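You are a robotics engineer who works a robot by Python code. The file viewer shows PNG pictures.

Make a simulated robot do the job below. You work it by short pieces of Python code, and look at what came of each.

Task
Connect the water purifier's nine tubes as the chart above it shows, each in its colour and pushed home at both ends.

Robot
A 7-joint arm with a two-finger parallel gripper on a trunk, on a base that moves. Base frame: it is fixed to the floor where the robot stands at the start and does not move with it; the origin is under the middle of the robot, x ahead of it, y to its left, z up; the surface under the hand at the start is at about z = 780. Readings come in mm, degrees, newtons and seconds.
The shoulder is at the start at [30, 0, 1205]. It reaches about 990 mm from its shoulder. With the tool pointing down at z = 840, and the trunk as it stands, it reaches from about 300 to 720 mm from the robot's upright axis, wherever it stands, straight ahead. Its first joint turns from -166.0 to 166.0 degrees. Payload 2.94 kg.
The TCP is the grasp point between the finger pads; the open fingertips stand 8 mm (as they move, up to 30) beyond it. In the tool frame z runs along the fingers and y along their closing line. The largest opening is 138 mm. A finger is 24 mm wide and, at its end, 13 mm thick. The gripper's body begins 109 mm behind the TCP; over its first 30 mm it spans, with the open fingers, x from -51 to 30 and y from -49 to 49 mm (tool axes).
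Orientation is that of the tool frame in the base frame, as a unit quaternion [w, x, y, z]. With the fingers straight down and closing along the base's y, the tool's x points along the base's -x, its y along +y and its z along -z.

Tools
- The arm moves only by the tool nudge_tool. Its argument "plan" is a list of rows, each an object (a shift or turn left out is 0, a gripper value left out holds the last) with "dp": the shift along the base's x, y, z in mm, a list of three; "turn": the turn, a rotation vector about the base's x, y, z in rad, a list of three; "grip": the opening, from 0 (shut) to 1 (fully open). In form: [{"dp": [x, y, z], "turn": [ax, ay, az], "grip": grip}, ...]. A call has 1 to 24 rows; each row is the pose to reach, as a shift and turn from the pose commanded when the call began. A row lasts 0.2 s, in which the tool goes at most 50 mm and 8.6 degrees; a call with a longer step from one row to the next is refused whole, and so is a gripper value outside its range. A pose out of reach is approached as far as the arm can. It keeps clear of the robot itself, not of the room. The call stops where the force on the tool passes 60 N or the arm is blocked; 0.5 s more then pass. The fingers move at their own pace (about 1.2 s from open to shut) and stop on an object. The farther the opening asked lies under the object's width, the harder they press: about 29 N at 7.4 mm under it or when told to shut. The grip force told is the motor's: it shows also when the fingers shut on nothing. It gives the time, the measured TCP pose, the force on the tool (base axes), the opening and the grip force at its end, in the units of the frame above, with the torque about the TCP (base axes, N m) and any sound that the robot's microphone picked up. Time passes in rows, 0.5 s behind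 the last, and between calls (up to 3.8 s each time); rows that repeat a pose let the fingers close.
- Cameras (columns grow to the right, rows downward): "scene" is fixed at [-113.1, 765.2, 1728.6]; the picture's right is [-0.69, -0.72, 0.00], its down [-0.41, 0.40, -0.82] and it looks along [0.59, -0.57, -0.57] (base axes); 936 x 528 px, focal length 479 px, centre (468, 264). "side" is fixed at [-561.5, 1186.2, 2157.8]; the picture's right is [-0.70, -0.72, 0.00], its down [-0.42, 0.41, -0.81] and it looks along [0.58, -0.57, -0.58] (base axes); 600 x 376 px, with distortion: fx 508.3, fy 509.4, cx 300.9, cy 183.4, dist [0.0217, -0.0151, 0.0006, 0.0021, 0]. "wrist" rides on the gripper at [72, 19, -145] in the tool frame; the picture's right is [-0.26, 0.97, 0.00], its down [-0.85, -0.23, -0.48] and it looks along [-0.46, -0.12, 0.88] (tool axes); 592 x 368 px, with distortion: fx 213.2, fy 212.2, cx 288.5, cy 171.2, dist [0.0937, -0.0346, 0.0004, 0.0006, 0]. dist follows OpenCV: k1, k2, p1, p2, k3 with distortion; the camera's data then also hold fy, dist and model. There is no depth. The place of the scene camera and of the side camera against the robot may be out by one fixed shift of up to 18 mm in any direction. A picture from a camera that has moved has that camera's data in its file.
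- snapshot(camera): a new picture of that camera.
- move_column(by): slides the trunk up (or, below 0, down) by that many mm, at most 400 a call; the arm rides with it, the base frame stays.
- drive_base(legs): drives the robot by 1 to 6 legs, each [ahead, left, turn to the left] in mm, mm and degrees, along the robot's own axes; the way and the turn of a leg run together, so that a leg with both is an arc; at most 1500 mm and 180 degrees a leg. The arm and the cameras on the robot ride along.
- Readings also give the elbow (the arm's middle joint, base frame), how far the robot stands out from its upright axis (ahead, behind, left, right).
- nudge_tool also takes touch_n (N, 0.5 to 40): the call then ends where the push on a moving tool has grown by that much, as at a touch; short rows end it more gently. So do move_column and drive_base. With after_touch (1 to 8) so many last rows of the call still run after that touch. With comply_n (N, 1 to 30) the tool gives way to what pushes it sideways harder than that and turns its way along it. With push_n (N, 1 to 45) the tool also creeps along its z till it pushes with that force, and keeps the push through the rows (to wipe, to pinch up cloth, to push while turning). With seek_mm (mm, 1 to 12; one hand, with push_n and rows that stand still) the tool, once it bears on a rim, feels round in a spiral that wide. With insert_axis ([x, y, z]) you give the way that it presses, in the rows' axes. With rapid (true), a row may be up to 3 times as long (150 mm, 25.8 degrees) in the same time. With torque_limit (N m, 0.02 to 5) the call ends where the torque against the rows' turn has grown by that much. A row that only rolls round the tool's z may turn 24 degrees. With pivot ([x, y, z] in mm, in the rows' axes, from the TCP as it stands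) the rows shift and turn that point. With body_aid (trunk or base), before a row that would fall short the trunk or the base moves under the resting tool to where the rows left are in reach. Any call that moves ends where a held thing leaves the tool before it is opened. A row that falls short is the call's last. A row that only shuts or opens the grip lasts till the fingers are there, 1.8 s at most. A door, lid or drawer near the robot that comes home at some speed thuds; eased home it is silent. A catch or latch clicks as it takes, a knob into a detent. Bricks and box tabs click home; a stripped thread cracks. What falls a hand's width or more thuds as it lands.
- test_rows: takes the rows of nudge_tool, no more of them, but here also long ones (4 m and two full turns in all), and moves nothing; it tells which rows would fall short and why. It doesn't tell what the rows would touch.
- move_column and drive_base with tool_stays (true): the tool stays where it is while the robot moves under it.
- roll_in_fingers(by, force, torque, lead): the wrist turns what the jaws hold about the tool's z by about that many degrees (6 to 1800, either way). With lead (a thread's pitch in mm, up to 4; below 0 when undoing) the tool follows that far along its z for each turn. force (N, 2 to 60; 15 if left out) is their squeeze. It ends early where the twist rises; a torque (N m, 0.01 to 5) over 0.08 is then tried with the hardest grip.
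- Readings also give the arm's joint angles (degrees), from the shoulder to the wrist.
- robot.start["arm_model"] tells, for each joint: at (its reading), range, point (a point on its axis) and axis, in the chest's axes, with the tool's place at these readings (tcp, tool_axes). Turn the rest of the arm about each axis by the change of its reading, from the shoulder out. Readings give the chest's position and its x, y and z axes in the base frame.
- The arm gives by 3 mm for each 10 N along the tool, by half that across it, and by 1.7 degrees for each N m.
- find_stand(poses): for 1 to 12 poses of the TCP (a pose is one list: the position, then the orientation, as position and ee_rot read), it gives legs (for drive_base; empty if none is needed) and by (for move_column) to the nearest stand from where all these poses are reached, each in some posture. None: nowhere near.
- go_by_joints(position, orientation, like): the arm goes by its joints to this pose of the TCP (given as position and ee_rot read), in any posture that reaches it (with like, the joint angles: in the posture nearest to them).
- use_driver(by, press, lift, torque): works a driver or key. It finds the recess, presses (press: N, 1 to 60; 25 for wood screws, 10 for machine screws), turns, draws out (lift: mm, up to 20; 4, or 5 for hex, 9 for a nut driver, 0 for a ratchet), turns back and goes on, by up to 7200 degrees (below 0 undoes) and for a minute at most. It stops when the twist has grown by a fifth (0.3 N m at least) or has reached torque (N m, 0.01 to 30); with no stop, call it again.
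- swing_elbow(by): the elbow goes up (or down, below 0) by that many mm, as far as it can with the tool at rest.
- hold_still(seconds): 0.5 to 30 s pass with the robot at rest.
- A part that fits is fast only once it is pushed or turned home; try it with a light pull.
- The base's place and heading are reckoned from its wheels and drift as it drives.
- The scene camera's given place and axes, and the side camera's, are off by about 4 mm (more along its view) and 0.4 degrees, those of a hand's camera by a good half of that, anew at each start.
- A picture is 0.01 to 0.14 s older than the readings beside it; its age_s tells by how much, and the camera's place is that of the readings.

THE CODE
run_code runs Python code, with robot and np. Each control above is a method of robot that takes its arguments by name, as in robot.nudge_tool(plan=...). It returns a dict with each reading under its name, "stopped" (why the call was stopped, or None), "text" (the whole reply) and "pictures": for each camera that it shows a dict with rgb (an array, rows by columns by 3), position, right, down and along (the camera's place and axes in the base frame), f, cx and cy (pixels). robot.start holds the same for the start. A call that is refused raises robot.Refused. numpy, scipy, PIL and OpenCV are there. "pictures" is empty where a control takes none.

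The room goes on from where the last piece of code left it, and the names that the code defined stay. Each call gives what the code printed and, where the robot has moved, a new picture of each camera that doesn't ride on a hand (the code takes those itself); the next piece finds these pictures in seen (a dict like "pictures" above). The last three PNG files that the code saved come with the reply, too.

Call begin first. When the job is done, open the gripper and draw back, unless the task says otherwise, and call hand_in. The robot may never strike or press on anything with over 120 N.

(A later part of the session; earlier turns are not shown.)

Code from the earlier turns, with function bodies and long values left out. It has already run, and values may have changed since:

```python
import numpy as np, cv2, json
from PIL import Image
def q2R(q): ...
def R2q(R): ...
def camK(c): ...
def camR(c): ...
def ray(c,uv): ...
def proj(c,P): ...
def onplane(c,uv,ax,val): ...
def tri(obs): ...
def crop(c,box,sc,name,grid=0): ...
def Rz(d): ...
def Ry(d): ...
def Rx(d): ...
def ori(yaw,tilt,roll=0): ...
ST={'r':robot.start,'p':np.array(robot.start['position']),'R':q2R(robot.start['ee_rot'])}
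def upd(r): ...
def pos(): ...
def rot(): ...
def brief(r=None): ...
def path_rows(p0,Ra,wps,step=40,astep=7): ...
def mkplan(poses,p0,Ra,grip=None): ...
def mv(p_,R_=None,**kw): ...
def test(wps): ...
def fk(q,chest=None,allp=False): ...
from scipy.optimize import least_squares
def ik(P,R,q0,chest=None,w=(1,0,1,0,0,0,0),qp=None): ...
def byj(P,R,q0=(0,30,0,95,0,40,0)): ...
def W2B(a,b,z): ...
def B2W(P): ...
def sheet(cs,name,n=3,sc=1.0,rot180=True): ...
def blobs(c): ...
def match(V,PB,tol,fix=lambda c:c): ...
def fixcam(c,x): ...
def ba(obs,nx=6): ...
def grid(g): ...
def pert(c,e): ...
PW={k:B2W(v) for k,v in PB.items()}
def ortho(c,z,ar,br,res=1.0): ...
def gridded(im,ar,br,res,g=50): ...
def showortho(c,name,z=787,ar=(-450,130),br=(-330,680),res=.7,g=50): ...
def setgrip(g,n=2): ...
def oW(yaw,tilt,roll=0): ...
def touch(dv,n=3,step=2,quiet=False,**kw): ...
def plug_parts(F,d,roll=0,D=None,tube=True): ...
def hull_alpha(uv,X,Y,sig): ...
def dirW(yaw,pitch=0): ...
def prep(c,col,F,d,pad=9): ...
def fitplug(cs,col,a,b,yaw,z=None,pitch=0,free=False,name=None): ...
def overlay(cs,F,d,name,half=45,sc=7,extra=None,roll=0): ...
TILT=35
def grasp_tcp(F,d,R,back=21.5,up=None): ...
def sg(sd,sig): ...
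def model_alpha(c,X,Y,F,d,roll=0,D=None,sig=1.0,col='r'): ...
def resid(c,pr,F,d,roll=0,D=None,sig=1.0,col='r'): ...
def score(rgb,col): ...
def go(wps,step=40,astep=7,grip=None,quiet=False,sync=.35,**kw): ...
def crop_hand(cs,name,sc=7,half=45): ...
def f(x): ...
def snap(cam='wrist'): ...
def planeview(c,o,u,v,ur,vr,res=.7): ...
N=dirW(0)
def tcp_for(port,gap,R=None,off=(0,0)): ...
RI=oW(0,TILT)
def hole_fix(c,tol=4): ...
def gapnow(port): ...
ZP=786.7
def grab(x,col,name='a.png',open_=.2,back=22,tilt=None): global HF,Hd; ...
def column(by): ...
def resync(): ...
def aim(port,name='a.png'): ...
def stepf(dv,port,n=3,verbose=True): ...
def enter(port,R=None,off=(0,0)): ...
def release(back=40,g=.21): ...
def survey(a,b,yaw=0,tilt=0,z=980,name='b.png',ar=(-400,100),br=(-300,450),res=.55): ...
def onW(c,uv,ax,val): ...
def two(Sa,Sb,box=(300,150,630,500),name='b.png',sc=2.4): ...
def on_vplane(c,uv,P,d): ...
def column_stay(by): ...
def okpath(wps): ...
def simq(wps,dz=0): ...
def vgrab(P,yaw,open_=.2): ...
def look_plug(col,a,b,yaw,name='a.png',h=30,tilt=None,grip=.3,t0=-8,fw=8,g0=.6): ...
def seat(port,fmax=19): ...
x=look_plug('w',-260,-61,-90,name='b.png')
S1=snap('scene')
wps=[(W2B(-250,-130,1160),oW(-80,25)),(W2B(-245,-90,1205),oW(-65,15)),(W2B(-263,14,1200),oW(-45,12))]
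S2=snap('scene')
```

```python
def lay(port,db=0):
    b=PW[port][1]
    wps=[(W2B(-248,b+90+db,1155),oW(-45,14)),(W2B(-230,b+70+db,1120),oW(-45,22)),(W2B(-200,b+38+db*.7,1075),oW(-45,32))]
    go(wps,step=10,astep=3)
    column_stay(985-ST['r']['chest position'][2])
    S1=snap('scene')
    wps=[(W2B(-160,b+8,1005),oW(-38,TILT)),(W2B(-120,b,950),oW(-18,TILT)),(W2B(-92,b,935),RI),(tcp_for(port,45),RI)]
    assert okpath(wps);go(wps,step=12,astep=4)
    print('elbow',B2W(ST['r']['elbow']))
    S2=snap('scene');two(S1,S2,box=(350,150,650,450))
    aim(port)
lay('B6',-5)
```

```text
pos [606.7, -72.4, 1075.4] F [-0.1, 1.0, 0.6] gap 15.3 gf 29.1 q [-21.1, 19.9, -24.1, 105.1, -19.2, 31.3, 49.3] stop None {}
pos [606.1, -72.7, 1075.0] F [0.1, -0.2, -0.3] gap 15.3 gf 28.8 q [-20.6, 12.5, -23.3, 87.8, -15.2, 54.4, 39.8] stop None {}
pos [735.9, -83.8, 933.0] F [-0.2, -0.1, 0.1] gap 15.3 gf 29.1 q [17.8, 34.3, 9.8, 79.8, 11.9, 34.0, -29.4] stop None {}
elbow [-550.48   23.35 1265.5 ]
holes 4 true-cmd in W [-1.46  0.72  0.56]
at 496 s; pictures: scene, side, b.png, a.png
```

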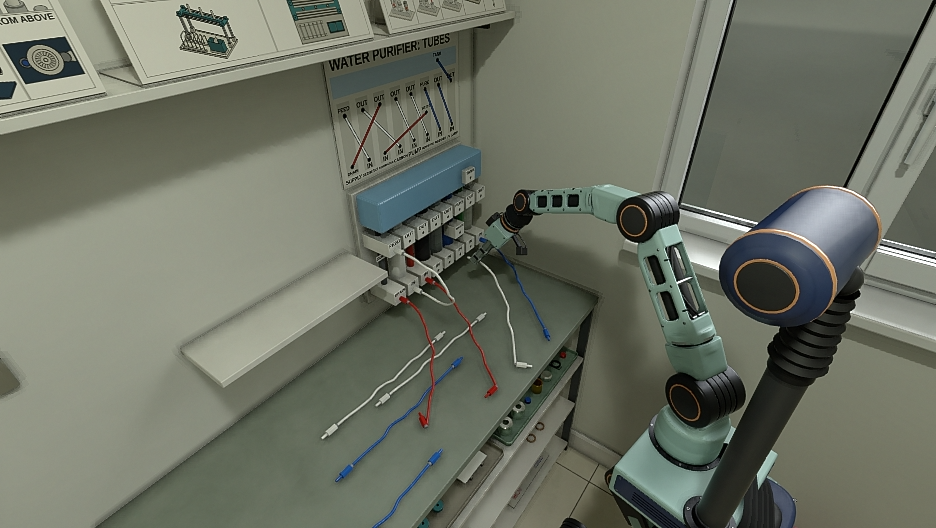

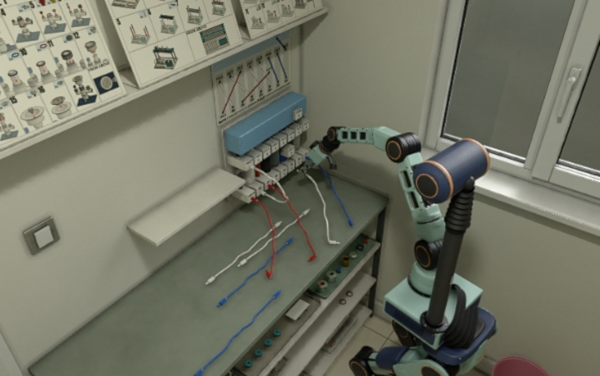

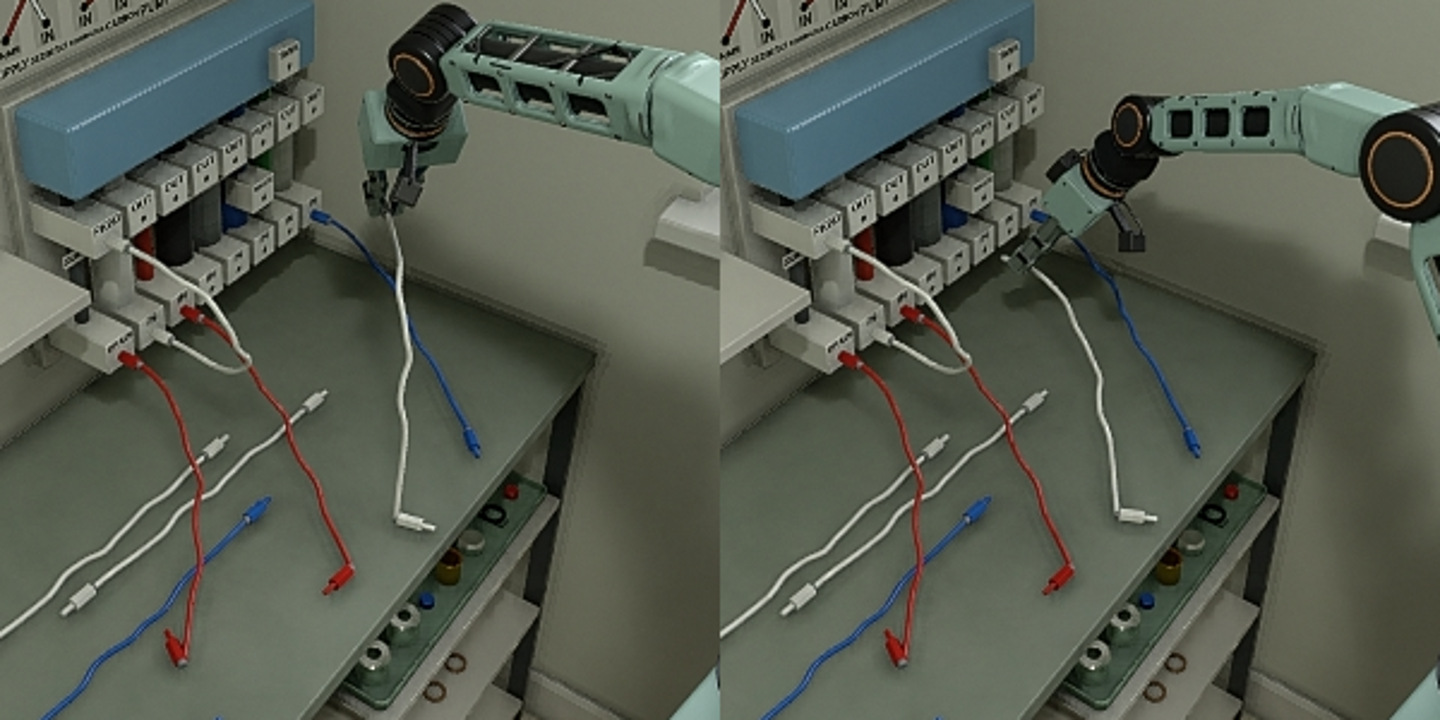

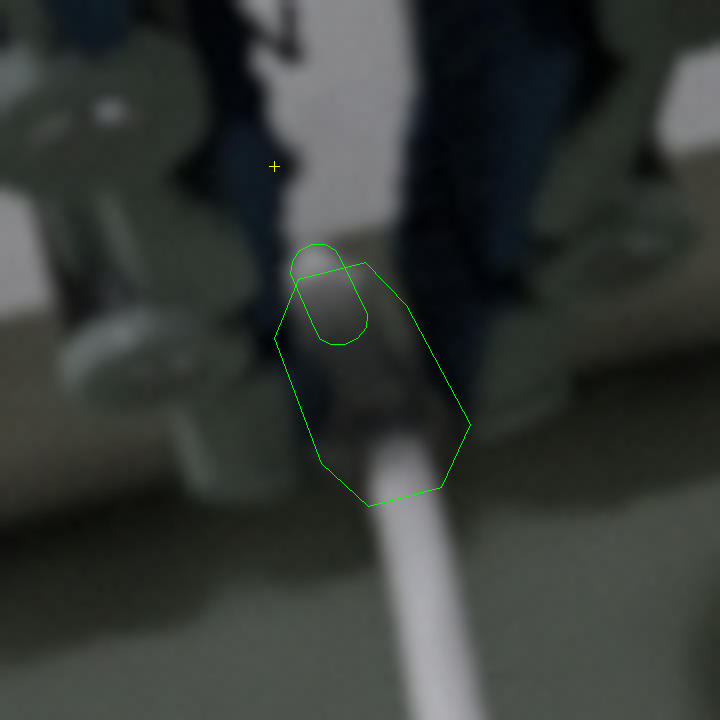

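```python
if enter('B6',off=(0,.2)) and seat('B6'):
    release(); crop_hand([ST['cr']],'c.png',6,70)
    mv(W2B(-190,-40,1020),RI,step=20)
    c=survey(-320,200,0,-5,z=1000,br=(-150,600))
```

```text
first touch [-9.6  -0.57  0.35] [-0.13 -0.18 -0.1 ] True
push -8.6/3 -6.1/4 -5.8/7 -5.3/9 -4.8/12 -2.0/11 -1.2/10* -1.1/14 -1.1/18 -1.0/23 side [1.2 3.2] gap 15.3
pull 6.6 N [-1.  -1.1 -1.1] [-0.5 -1.5 -0.1] heard ['snap'] holds True
pos [756.2, -81.2, 966.0] F [0.2, -0.1, -0.2] gap 29.0 gf 0.1 q [15.9, 35.8, 8.5, 71.6, 10.5, 40.1, -26.5] stop None {}
pos [613.7, -63.9, 1018.3] F [0.1, -0.3, 0.4] gap 29.0 gf 0.0 q [22.3, 11.0, 11.6, 99.7, 16.8, 38.0, -32.3] stop None {}
pos [445.9, 147.6, 999.0] F [-0.9, -0.8, -0.6] gap 138.0 gf 0.0 q [-3.7, 14.4, 18.7, 91.1, -3.6, 80.4, 12.9] stop None {}
at 518 s; pictures: scene, side, c.png, b.png
```

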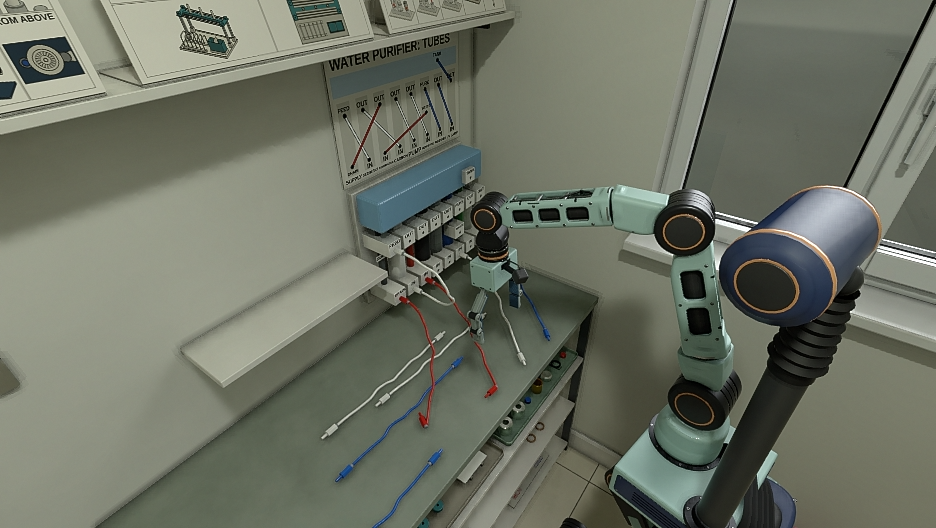

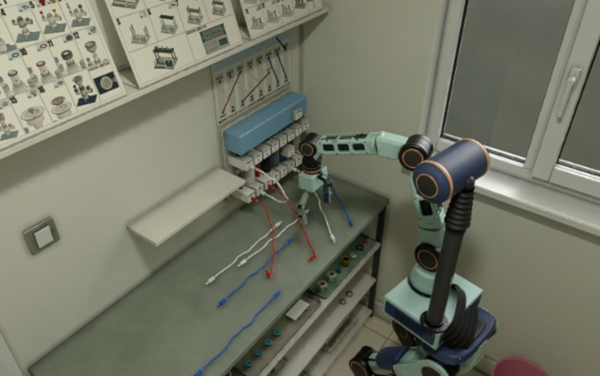

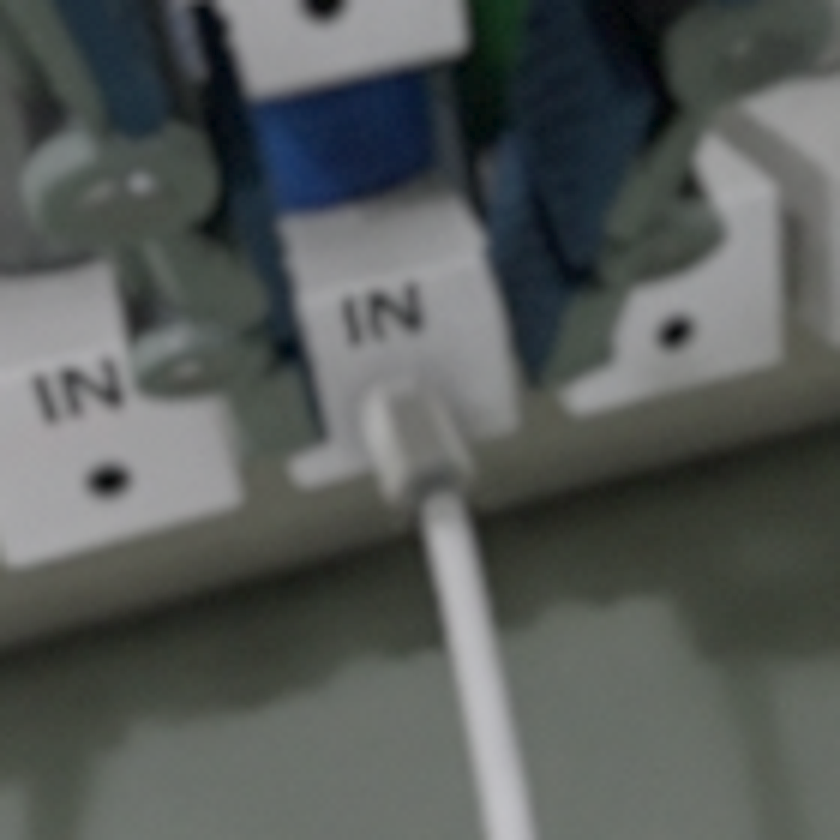

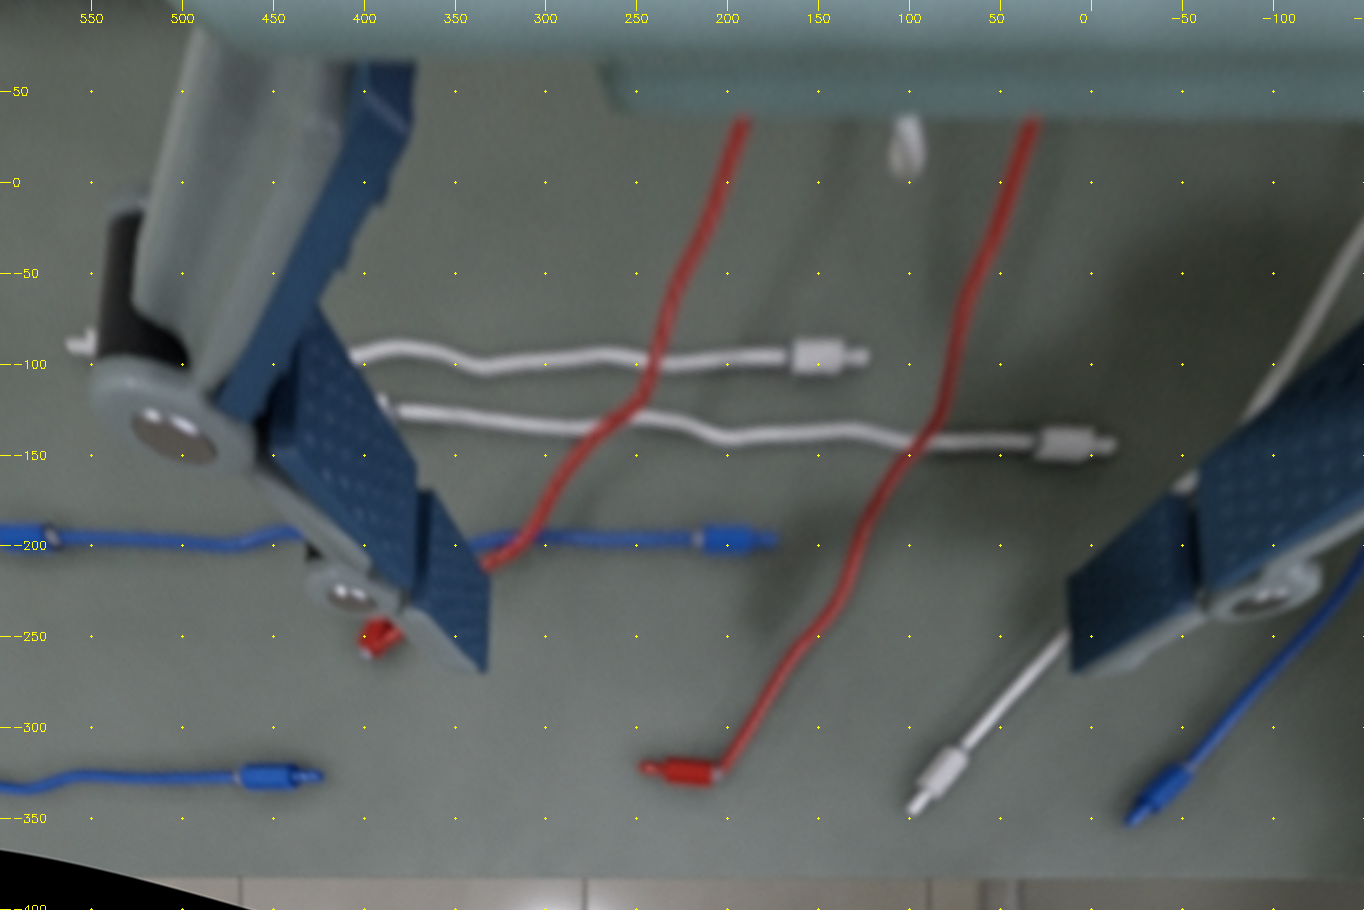

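```python
mv(W2B(-323,235,875),oW(85,0),grip=.4)
c=snap();x=fitplug([c],'r',-323,233,85,z=ZP,name='a.png');print(x)
assert np.hypot(x[0]+323,x[1]-233)<7
vgrab(W2B(x[0],x[1],ZP)-12*dirW(x[2]),x[2])
z0=ST['p'][2]
go([(ST['p']+[0,0,12],ST['R']),(W2B(-285,302,z0+12),oW(115,0)),(W2B(-285,302,z0+5),oW(115,0))],step=10,astep=4)
touch([0,0,-9],2,1.5);setgrip(.25,2);mv(ST['p']+[0,0,60],step=15)
mv(W2B(-240,360,880),oW(30,0),grip=.8); ca=snap()
mv(W2B(-250,390,880),oW(120,0),grip=.8); cb=snap()
ar=(-330,-150);br=(250,450)
Image.fromarray(np.hstack([gridded(ortho(c_,ZP,ar,br,.25),ar,br,.25,20) for c_ in (ca,cb)])).save('b.png')
print(B2W(ca['position']),B2W(cb['position']))
```

```text
pos [434.8, 182.6, 874.4] F [-0.5, 0.1, 0.5] gap 55.5 gf 0.0 q [1.6, 19.2, 30.9, 107.9, -11.7, 56.0, -60.5] stop None {}
[-323.96  234.8    87.08  786.7     0.  ]
pos [434.7, 170.9, 809.2] F [0.1, 0.0, -0.4] gap 27.2 gf 0.0 q [1.0, 24.8, 28.6, 112.8, -16.1, 46.4, -60.6] stop stopped in row 6: the force on the tool changed by as much as was asked; the commanded pose now lies on the row's line, as far along as the tool got {}
touch err 0.7000000000000455
pos [435.9, 169.9, 810.3] F [-1.2, 0.2, 1.4] gap 15.1 gf 28.6 q [1.3, 24.6, 28.7, 112.9, -16.0, 46.2, -60.9] stop None {}
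pos [459.6, 253.9, 815.1] F [0.1, -0.3, -0.7] gap 15.1 gf 28.8 q [-4.7, 33.3, 34.3, 100.3, -22.6, 53.0, -77.0] stop None {}
pos [459.0, 254.7, 811.3] F [0.2, -0.9, -0.1] gap 15.1 gf 28.9 q [-4.9, 33.7, 34.0, 100.5, -22.9, 52.4, -76.7] stop stopped in row 6: the force on the tool changed by as much as was asked; the commanded pose now lies on the row's line, as far along as the tool got {}
pos [459.7, 253.3, 871.1] F [0.1, 0.5, -0.4] gap 34.5 gf 0.0 q [-3.3, 29.2, 36.3, 96.7, -19.3, 60.5, -79.5] stop None {}
pos [494.1, 320.0, 880.2] F [0.6, -0.2, -0.6] gap 110.0 gf 0.1 q [-23.6, 35.2, 16.8, 79.8, -10.4, 66.4, 1.6] stop None {}
pos [479.9, 349.4, 878.2] F [-0.4, -0.8, 0.3] gap 110.0 gf 0.0 q [-15.5, 39.6, 35.6, 78.6, -23.4, 69.3, -77.3] stop None {}
[-311.57  344.27 1022.51] [-232.31  318.62 1021.91]
at 539 s; pictures: scene, side, a.png, b.png
```

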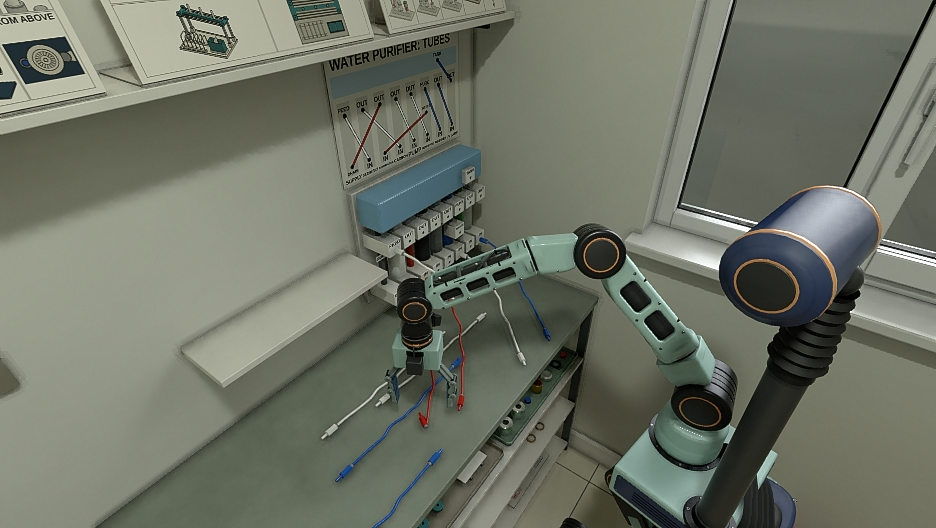

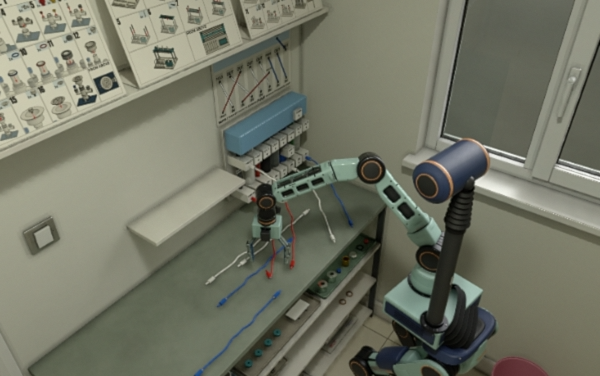

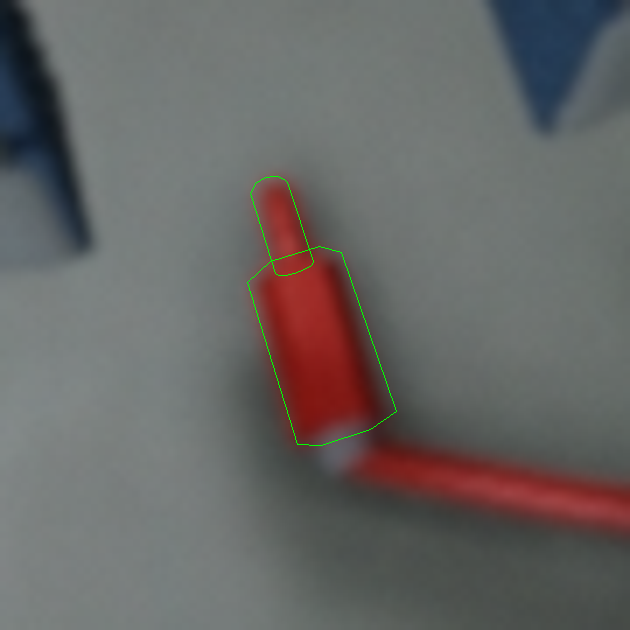

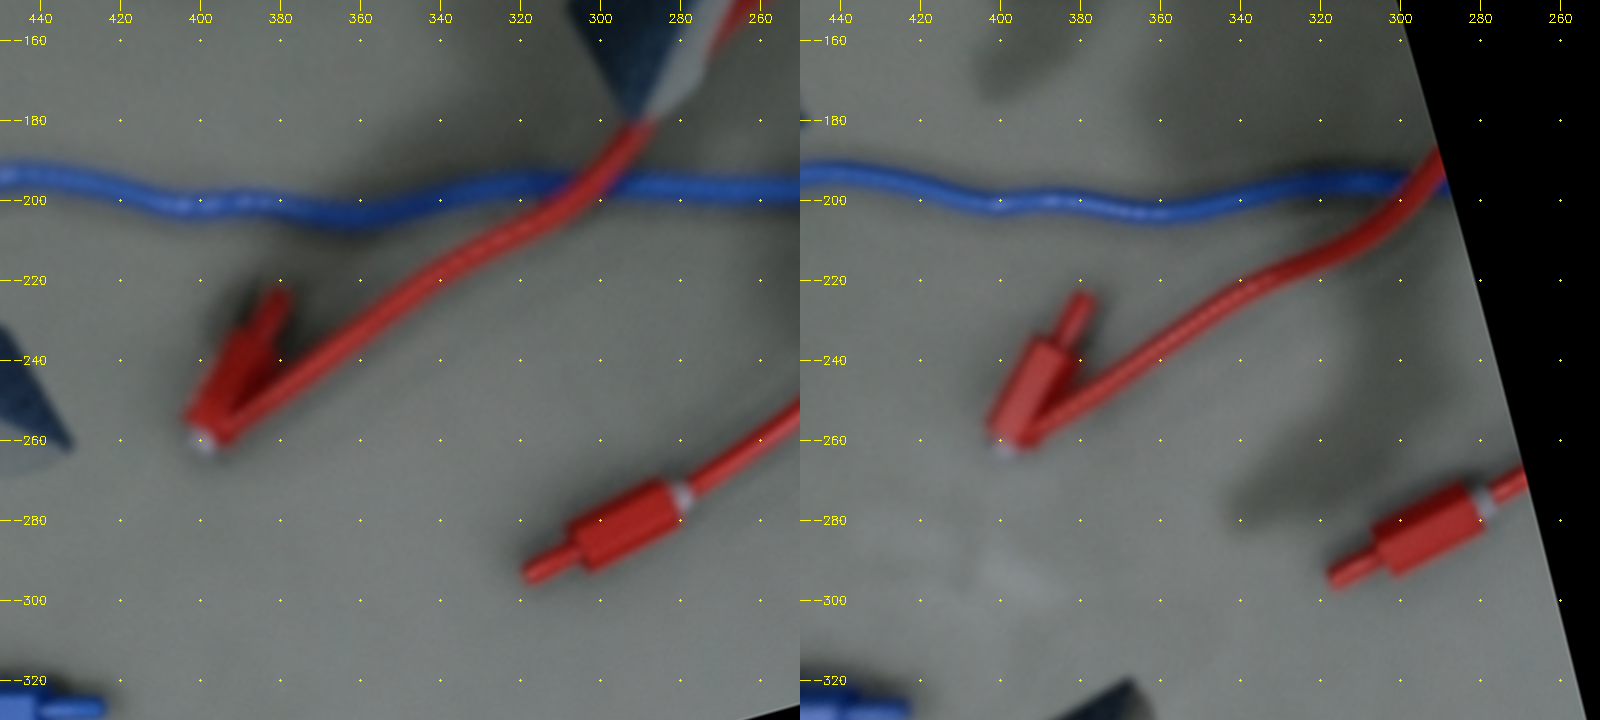

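```python
R_=oW(123,0)
mv(W2B(-229.5,349,850),R_,grip=.13);setgrip(.13,2)
r=touch([0,0,-(ST['p'][2]-817)],2.5,2)
c1=snap();setgrip(0.02,3);brief();c2=snap()
crop_hand([c1,c2],'a.png',6,55)
```

```text
pos [506.1, 312.1, 847.7] F [0.0, 0.1, 0.6] gap 18.7 gf 1.3 q [-10.7, 41.3, 35.2, 81.1, -24.6, 65.1, -83.9] stop None {}
pos [507.4, 311.2, 816.6] F [-0.2, 0.7, 0.7] gap 17.7 gf 0.1 q [-11.2, 43.5, 34.1, 82.7, -25.8, 61.4, -83.0] stop None {}
pos [507.4, 311.1, 816.4] F [-0.4, -0.4, 0.0] gap 5.8 gf 10.3 q [-11.2, 43.5, 34.1, 82.7, -25.9, 61.4, -83.0] stop None {}
at 546 s; pictures: scene, side, a.png
```

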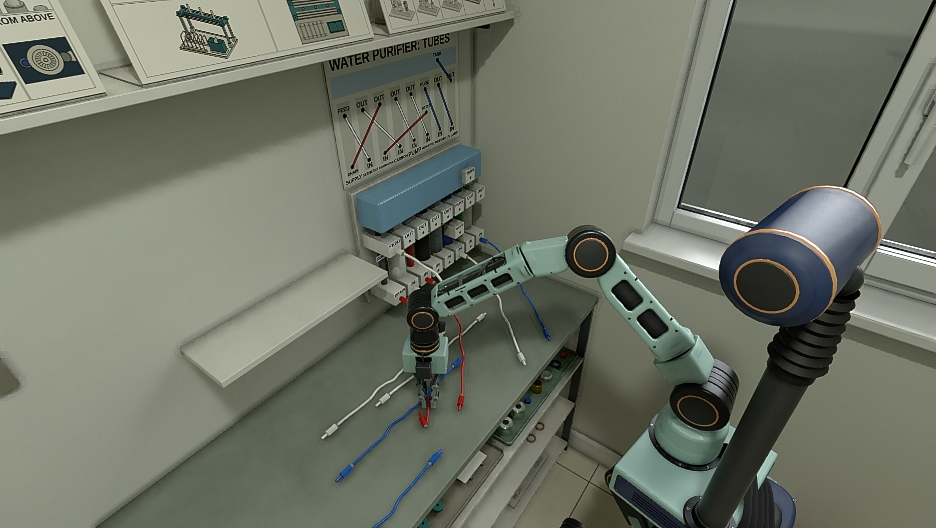

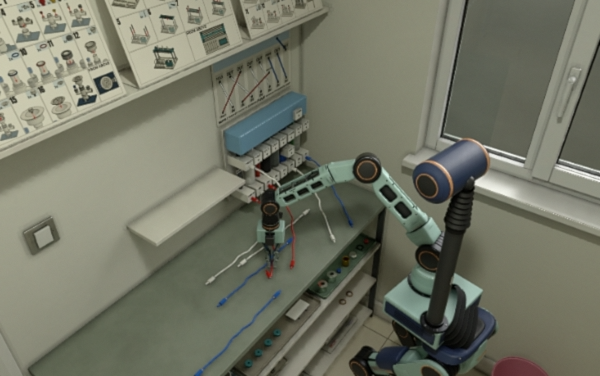

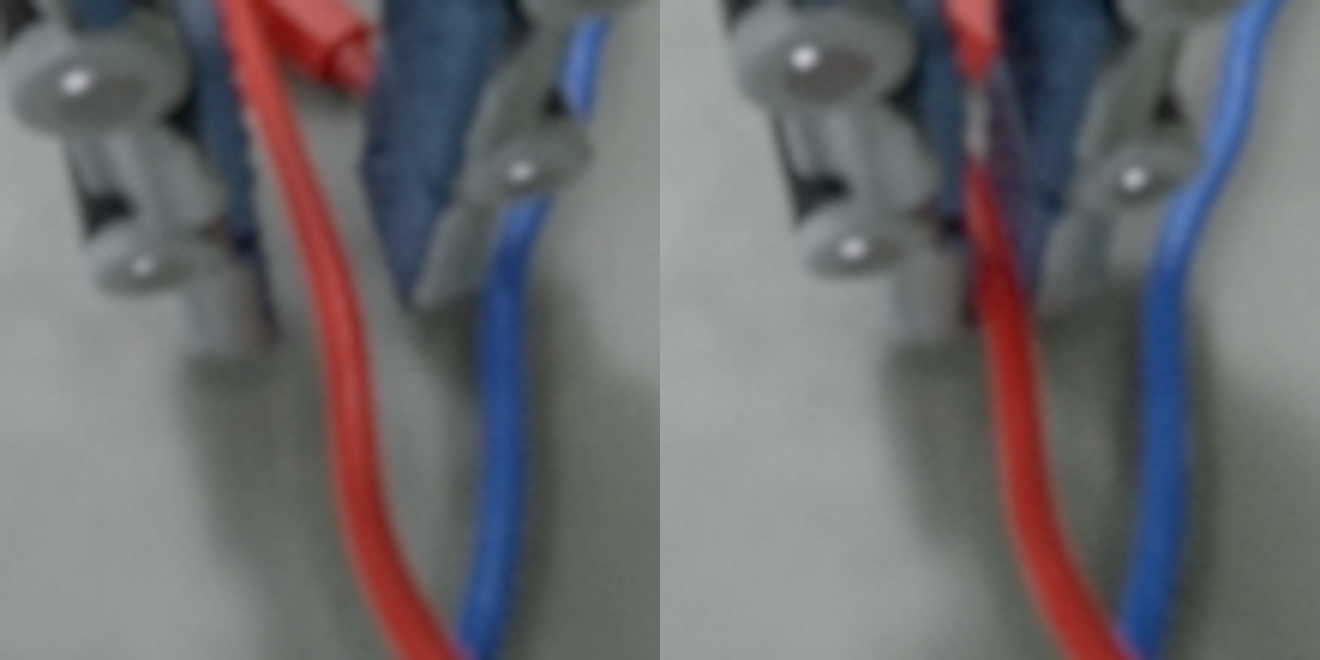

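```python
go([(W2B(-229,350,840),R_),(W2B(-225,384,890),R_)],step=10)
robot.hold_still(seconds=2)
S1=snap('scene')
go([(W2B(-225,382,858),R_),(W2B(-227,362,835),R_),(W2B(-229,340,819),R_)],step=6)
setgrip(.15,2); mv(ST['p']+[0,0,70],step=15)
S2=snap('scene');two(S1,S2,box=(360,330,500,470),sc=5)
mv(W2B(-250,400,900),oW(100,0),grip=.9); cb=snap()
ar=(-350,-50);br=(250,600)
Image.fromarray(gridded(ortho(cb,ZP,ar,br,.35),ar,br,.35,20)).save('a.png')
```

```text
pos [505.9, 345.2, 889.5] F [0.1, 0.2, 0.0] gap 1.9 gf 0.6 q [-15.3, 42.1, 35.5, 72.1, -23.9, 73.1, -82.7] stop stopped in row 10: the held thing left the tool; the commanded pose is now the measured one {}
Traceback (most recent call last):
  File "code64", line 2, in <module>
    go([(W2B(-229,350,840),R_),(W2B(-225,384,890),R_)],step=10)
    ~~^^^^^^^^^^^^^^^^^^^^^^^^^^^^^^^^^^^^^^^^^^^^^^^^^^^^^^^^^
  File "code17", line 9, in go
    ST['p']=pos();ST['R']=rot();brief(r);raise RuntimeError('STOPPED '+r['stopped'])
                                         ^^^^^^^^^^^^^^^^^^^^^^^^^^^^^^^^^^^^^^^^^^^
RuntimeError: STOPPED stopped in row 10: the held thing left the tool; the commanded pose is now the measured one
at 550 s; pictures: scene, side
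```

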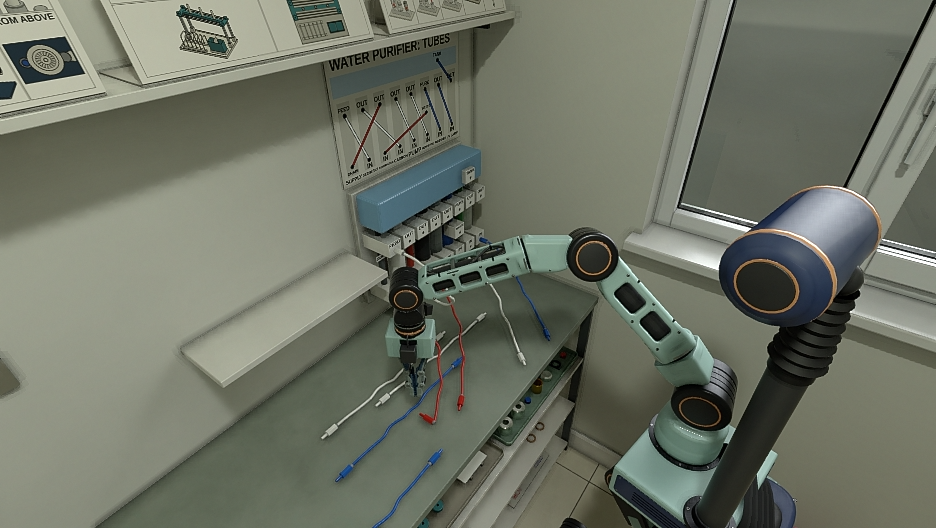

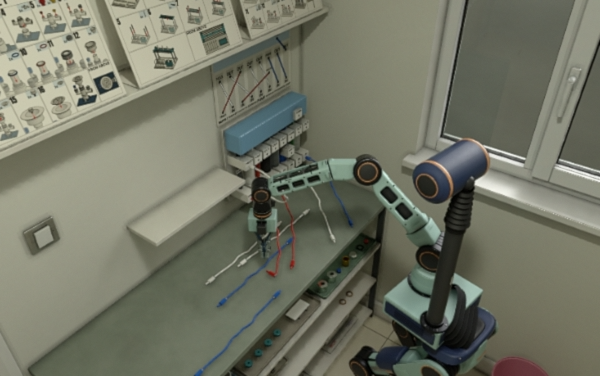

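```python
print(ST['r']['text'])
mv(W2B(-240,370,900),oW(30,0),grip=.9); cb=snap()
ar=(-350,-50);br=(220,570)
Image.fromarray(gridded(ortho(cb,ZP,ar,br,.3),ar,br,.3,20)).save('a.png')
```

```text
clock: 549.9
position: [505.9, 345.2, 889.5]
ee_rot: [0.0, 0.918, -0.397, -0.001]
force: [0.1, 0.2, 0.0]
torque: [0.02, 0.01, 0.02]
finger_gap: 1.9
gripper_force: 0.6
joint angles: [-15.3, 42.1, 35.5, 72.1, -23.9, 73.1, -82.7]
elbow: [277.5, 89.4, 1235.5]
joints allow a turn about the tool's z of: [280.0, -100.0]
trunk travel left (down, up): [-205.0, 248.0]
robot x, y, heading: [-0.4, 0.2, -0.0]
stands out: [562.0, 283.0, 400.0, 283.0]
chest position: [0.5, 0.6, 985.3]
chest axes: [[1.0, 0.0, 0.0], [0.0, 1.0, 0.0], [0.0, 0.0, 1.0]]
stopped in row 10: the held thing left the tool; the commanded pose is now the measured one
pos [494.2, 329.2, 901.3] F [-0.7, -0.9, 0.3] gap 123.6 gf 0.0 q [-25.1, 34.8, 16.2, 76.8, -9.7, 69.8, 1.9] stop None {}
at 553 s; pictures: scene, side, a.png
```

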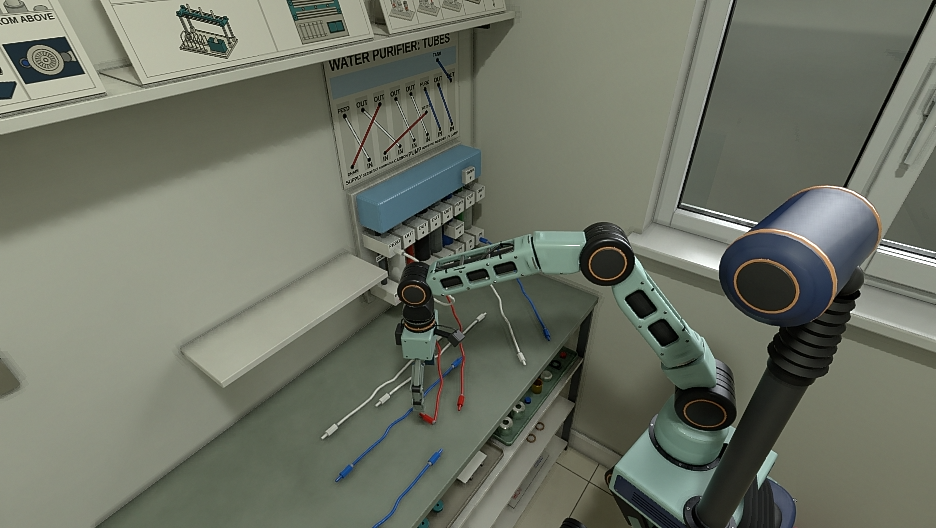

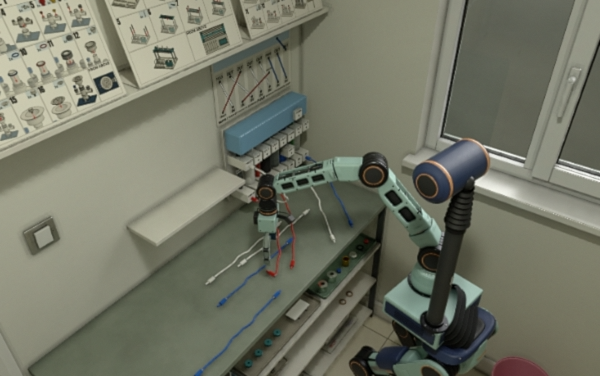

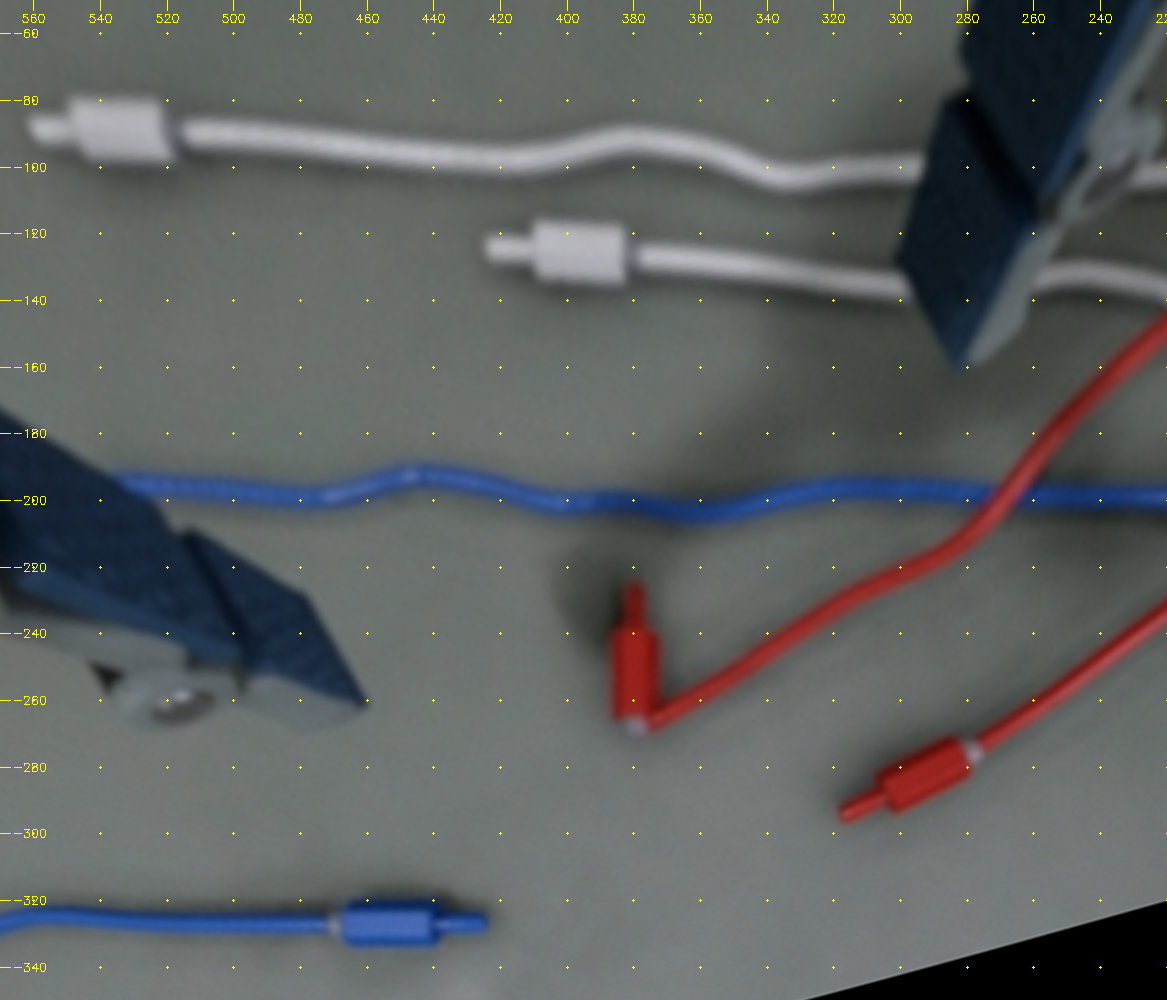

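```python
Cc=W2B(-267,380,0)
def arcp(th,z): return (Cc+42*dirW(th)-19*dirW(th+90)+[0,0,z],oW(th,0))
p_,R_=arcp(-5,850)
mv(p_,R_,grip=0.0);setgrip(0.0,2)
r=touch([0,0,-(ST['p'][2]-812.5)],2.5,2)
assert not r['stopped']
go([arcp(th,812.5) for th in range(0,101,5)],step=8,astep=6)
mv(ST['p']-5*dirW(190)+[0,0,60],step=15)
mv(W2B(-250,400,900),oW(100,0),grip=.9); cb=snap()
ar=(-350,-50);br=(250,600)
Image.fromarray(gridded(ortho(cb,ZP,ar,br,.35),ar,br,.35,20)).save('a.png')
```

```text
pos [506.9, 319.4, 848.8] F [0.2, 0.7, 0.5] gap 0.0 gf 22.8 q [-28.5, 38.1, 8.0, 79.1, -5.3, 63.6, 32.2] stop None {}
pos [508.1, 320.3, 811.8] F [0.0, -1.1, 0.0] gap 0.0 gf 22.9 q [-28.7, 40.7, 7.7, 80.8, -5.7, 59.1, 32.3] stop None {}
pos [468.4, 381.8, 811.7] F [0.0, 0.9, 0.7] gap 0.0 gf 22.8 q [-22.0, 44.7, 30.5, 79.7, -23.8, 61.8, -53.7] stop None {}
pos [471.9, 383.6, 870.8] F [-0.5, -1.1, -0.8] gap 0.0 gf 23.3 q [-21.8, 41.5, 31.8, 74.8, -21.8, 69.5, -55.4] stop None {}
pos [477.4, 357.4, 899.8] F [0.4, -0.2, 0.6] gap 123.2 gf 0.1 q [-18.5, 38.2, 32.5, 75.6, -20.3, 71.8, -58.5] stop None {}
at 566 s; pictures: scene, side, a.png
```

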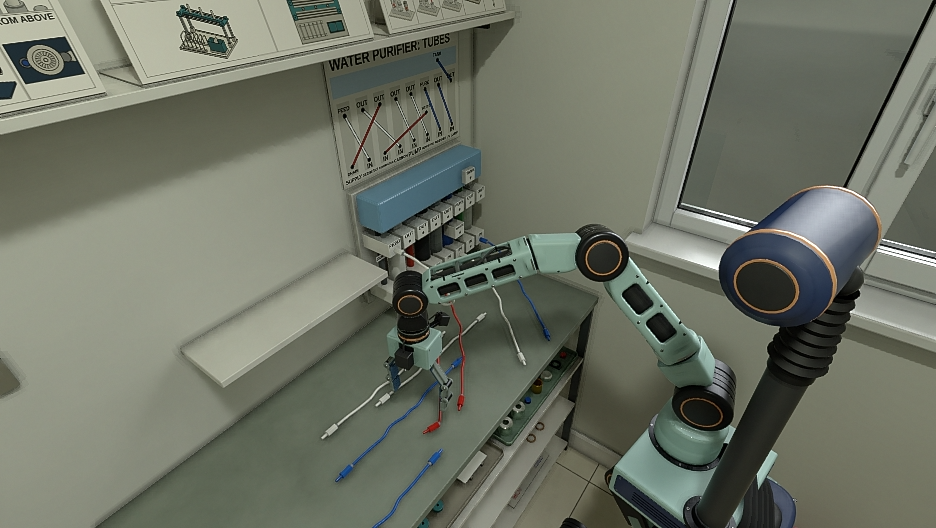

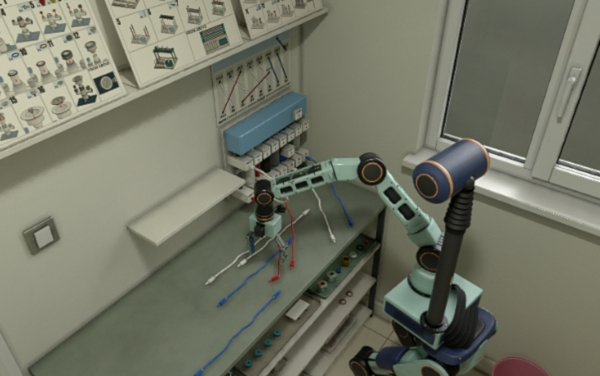

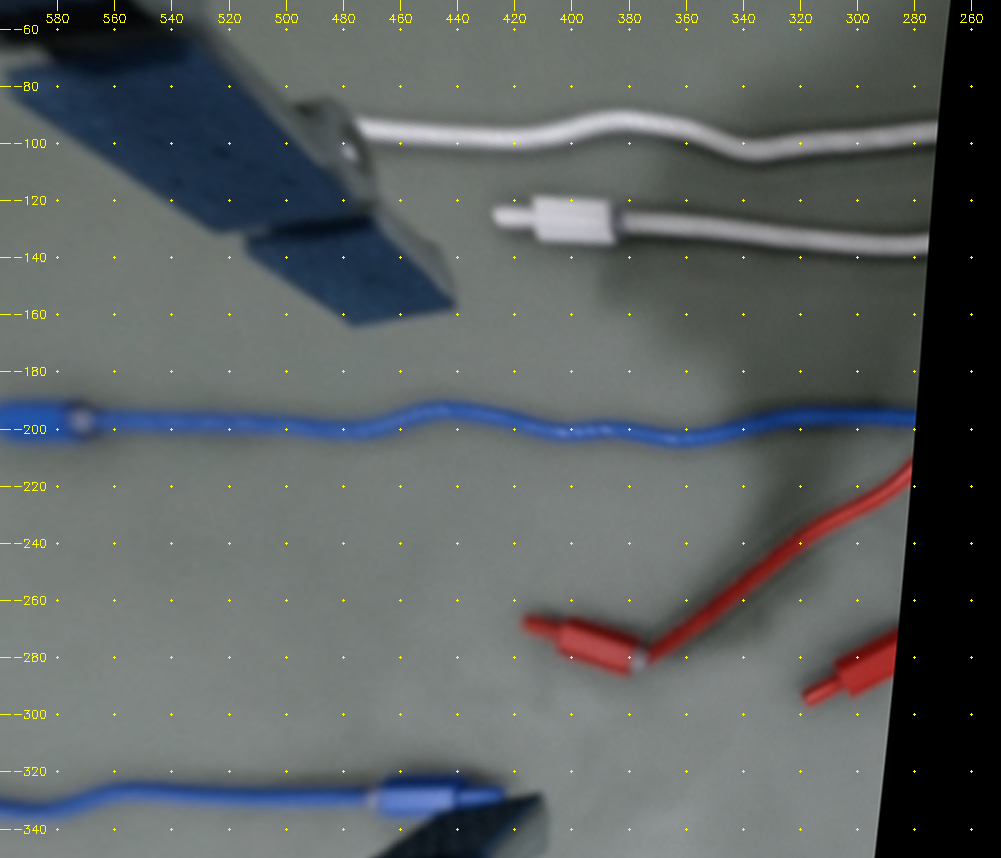

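```python
mv(W2B(-160,420,900),oW(90,0),grip=.5)
x=look_plug('w',-126,413,90,name='b.png',t0=0,fw=-5,g0=.45)
assert np.hypot(x[0]+126,x[1]-413)<6 and abs(x[2]-90)<7
grab(x,'w',back=22.5)
mv(ST['p']+[0,0,25],step=10,quiet=True)
wps=[(W2B(-140,480,860),oW(90,TILT)),(W2B(-160,580,900),oW(90,TILT))]
assert okpath(wps);go(wps,step=15)
S1=snap('scene');crop(S1,(280,230,560,480),4,'c.png')
```

```text
pos [564.2, 393.1, 898.9] F [-0.4, 0.3, 0.6] gap 68.7 gf 0.1 q [-26.8, 56.1, 27.5, 41.0, -22.5, 86.6, -55.8] stop None {}
pos [598.8, 387.3, 872.6] F [-0.4, 1.3, -0.1] gap 61.5 gf 0.2 q [-28.3, 65.0, 26.3, 26.7, -23.6, 90.8, -60.5] stop None {}
v0 [-124.91  412.82   87.58  786.7     0.  ]
pos [602.5, 362.4, 842.7] F [-0.4, -0.5, 0.4] gap 41.4 gf 0.0 q [3.8, 58.6, 46.7, 65.8, -5.6, 55.8, -73.5] stop None {}
both [-125.13  423.15   88.3   786.7     0.  ]
Traceback (most recent call last):
  File "code67", line 4, in <module>
    assert np.hypot(x[0]+126,x[1]-413)<6 and abs(x[2]-90)<7
           ^^^^^^^^^^^^^^^^^^^^^^^^^^^^^^^^^^^^^^^^^^^^^^^^
AssertionError
at 570 s; pictures: scene, side, b.png
```

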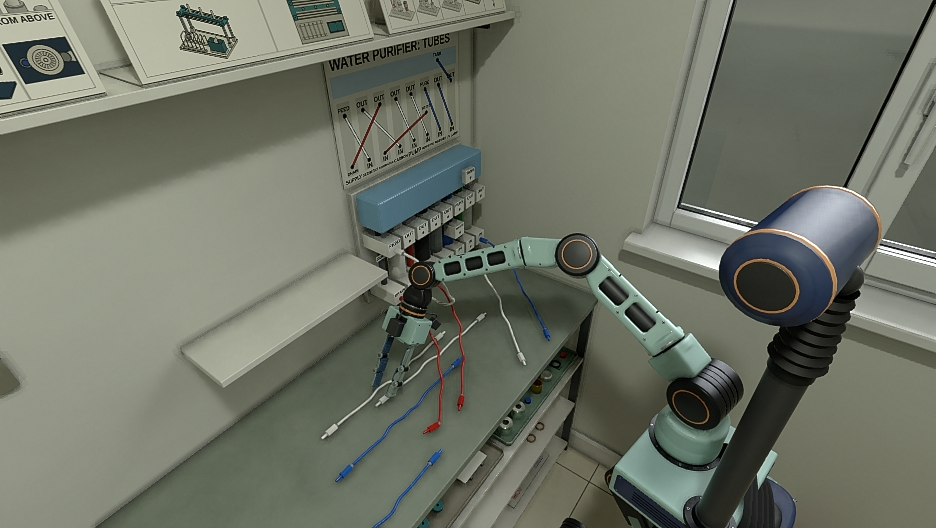

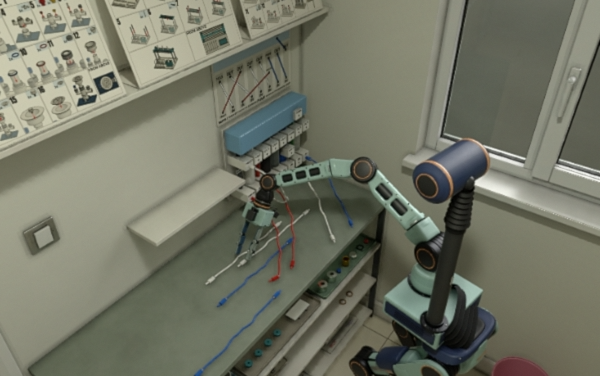

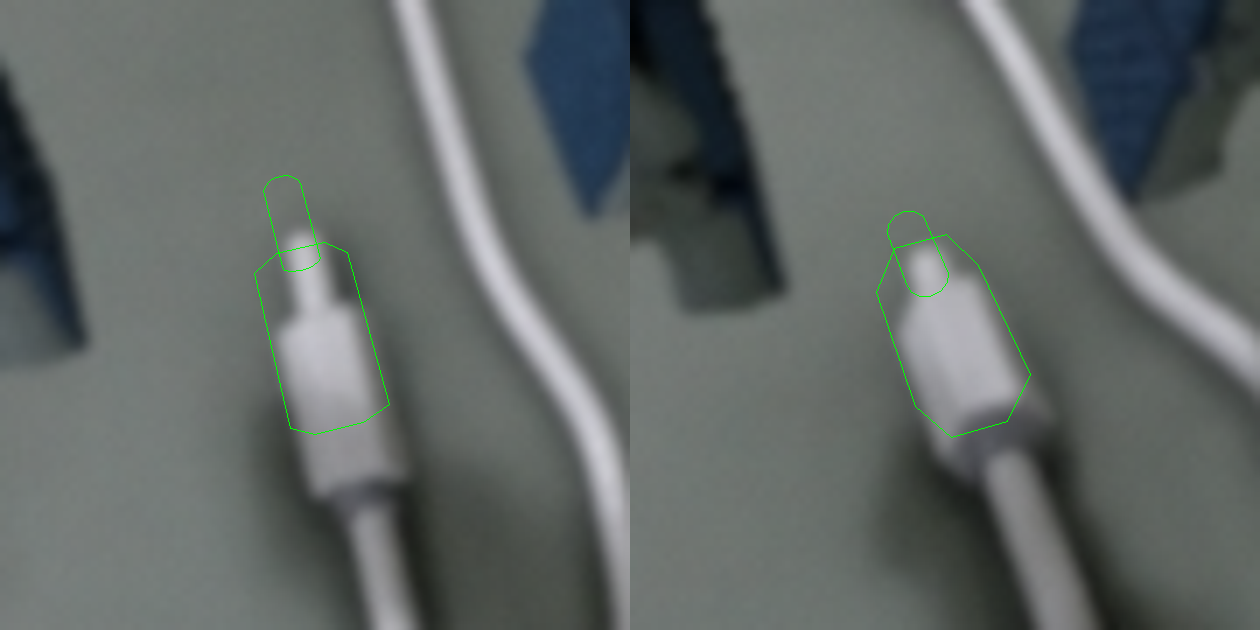

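```python
def prep(c,col,F,d,pad=9):
    parts,cl,tb=plug_parts(F,d);uv=proj(c,np.vstack(parts+[tb]))
    x0,y0=np.maximum(np.floor(uv.min(0)-pad).astype(int),0);x1,y1=np.ceil(uv.max(0)+pad).astype(int)
    x1=min(x1,c['rgb'].shape[1]);y1=min(y1,c['rgb'].shape[0])
    sc=score(c['rgb'][y0:y1,x0:x1],col)
    if col=='w':
        g=c['rgb'].min(2).astype(np.float32);k=cv2.getStructuringElement(cv2.MORPH_ELLIPSE,(25,25))
        bg=cv2.GaussianBlur(cv2.morphologyEx(cv2.GaussianBlur(g,(0,0),1),cv2.MORPH_OPEN,k),(0,0),2)[y0:y1,x0:x1]
        s=np.clip(sc-bg*1.12,0,None);m=cv2.dilate(s,np.ones((5,5)));sc=np.clip(s/np.maximum(m*.9,18),0,1)
    X,Y=np.meshgrid(np.arange(x0,x1,1.),np.arange(y0,y1,1.))
    return X,Y,sc
def fitplug(cs,col,a,b,yaw,z=None,pitch=0,free=False,name=None,stages=((2.5,14),(1.0,6))):
    z=ZP if z is None else z
    x=np.array([a,b,yaw,z,pitch],float);nf=5 if free else 3
    for sig,pad in stages:
        prs=[prep(c,col,W2B(x[0],x[1],x[3]),dirW(x[2],x[4]),pad) for c in cs]
        def f(y):
            y=np.r_[y,x[nf:]]
            return np.concatenate([resid(c,pr,W2B(y[0],y[1],y[3]),dirW(y[2],y[4]),sig=sig,col=col) for c,pr in zip(cs,prs)])
        s=least_squares(lambda dx:f(x[:nf]+dx-100),np.full(nf,100.),diff_step=1e-3,loss='soft_l1',f_scale=.3); x[:nf]+=s.x-100
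    if name: overlay(cs,W2B(x[0],x[1],x[3]),dirW(x[2],x[4]),name)
    return x
cs=ST['cs']
print(fitplug(cs[:1],'w',-125,413,88),fitplug(cs[1:],'w',-125,413,88),fitplug(cs,'w',-125,413,88))
x=fitplug(cs,'w',-125,413,88,name='b.png',stages=((1.0,6),));print(x)
```

```text
[-124.89  412.16   87.7   786.7     0.  ] [-125.05  411.06   87.72  786.7     0.  ] [-124.94  411.97   87.67  786.7     0.  ]
[-124.91  412.     87.64  786.7     0.  ]
at 570 s; pictures: b.png
```

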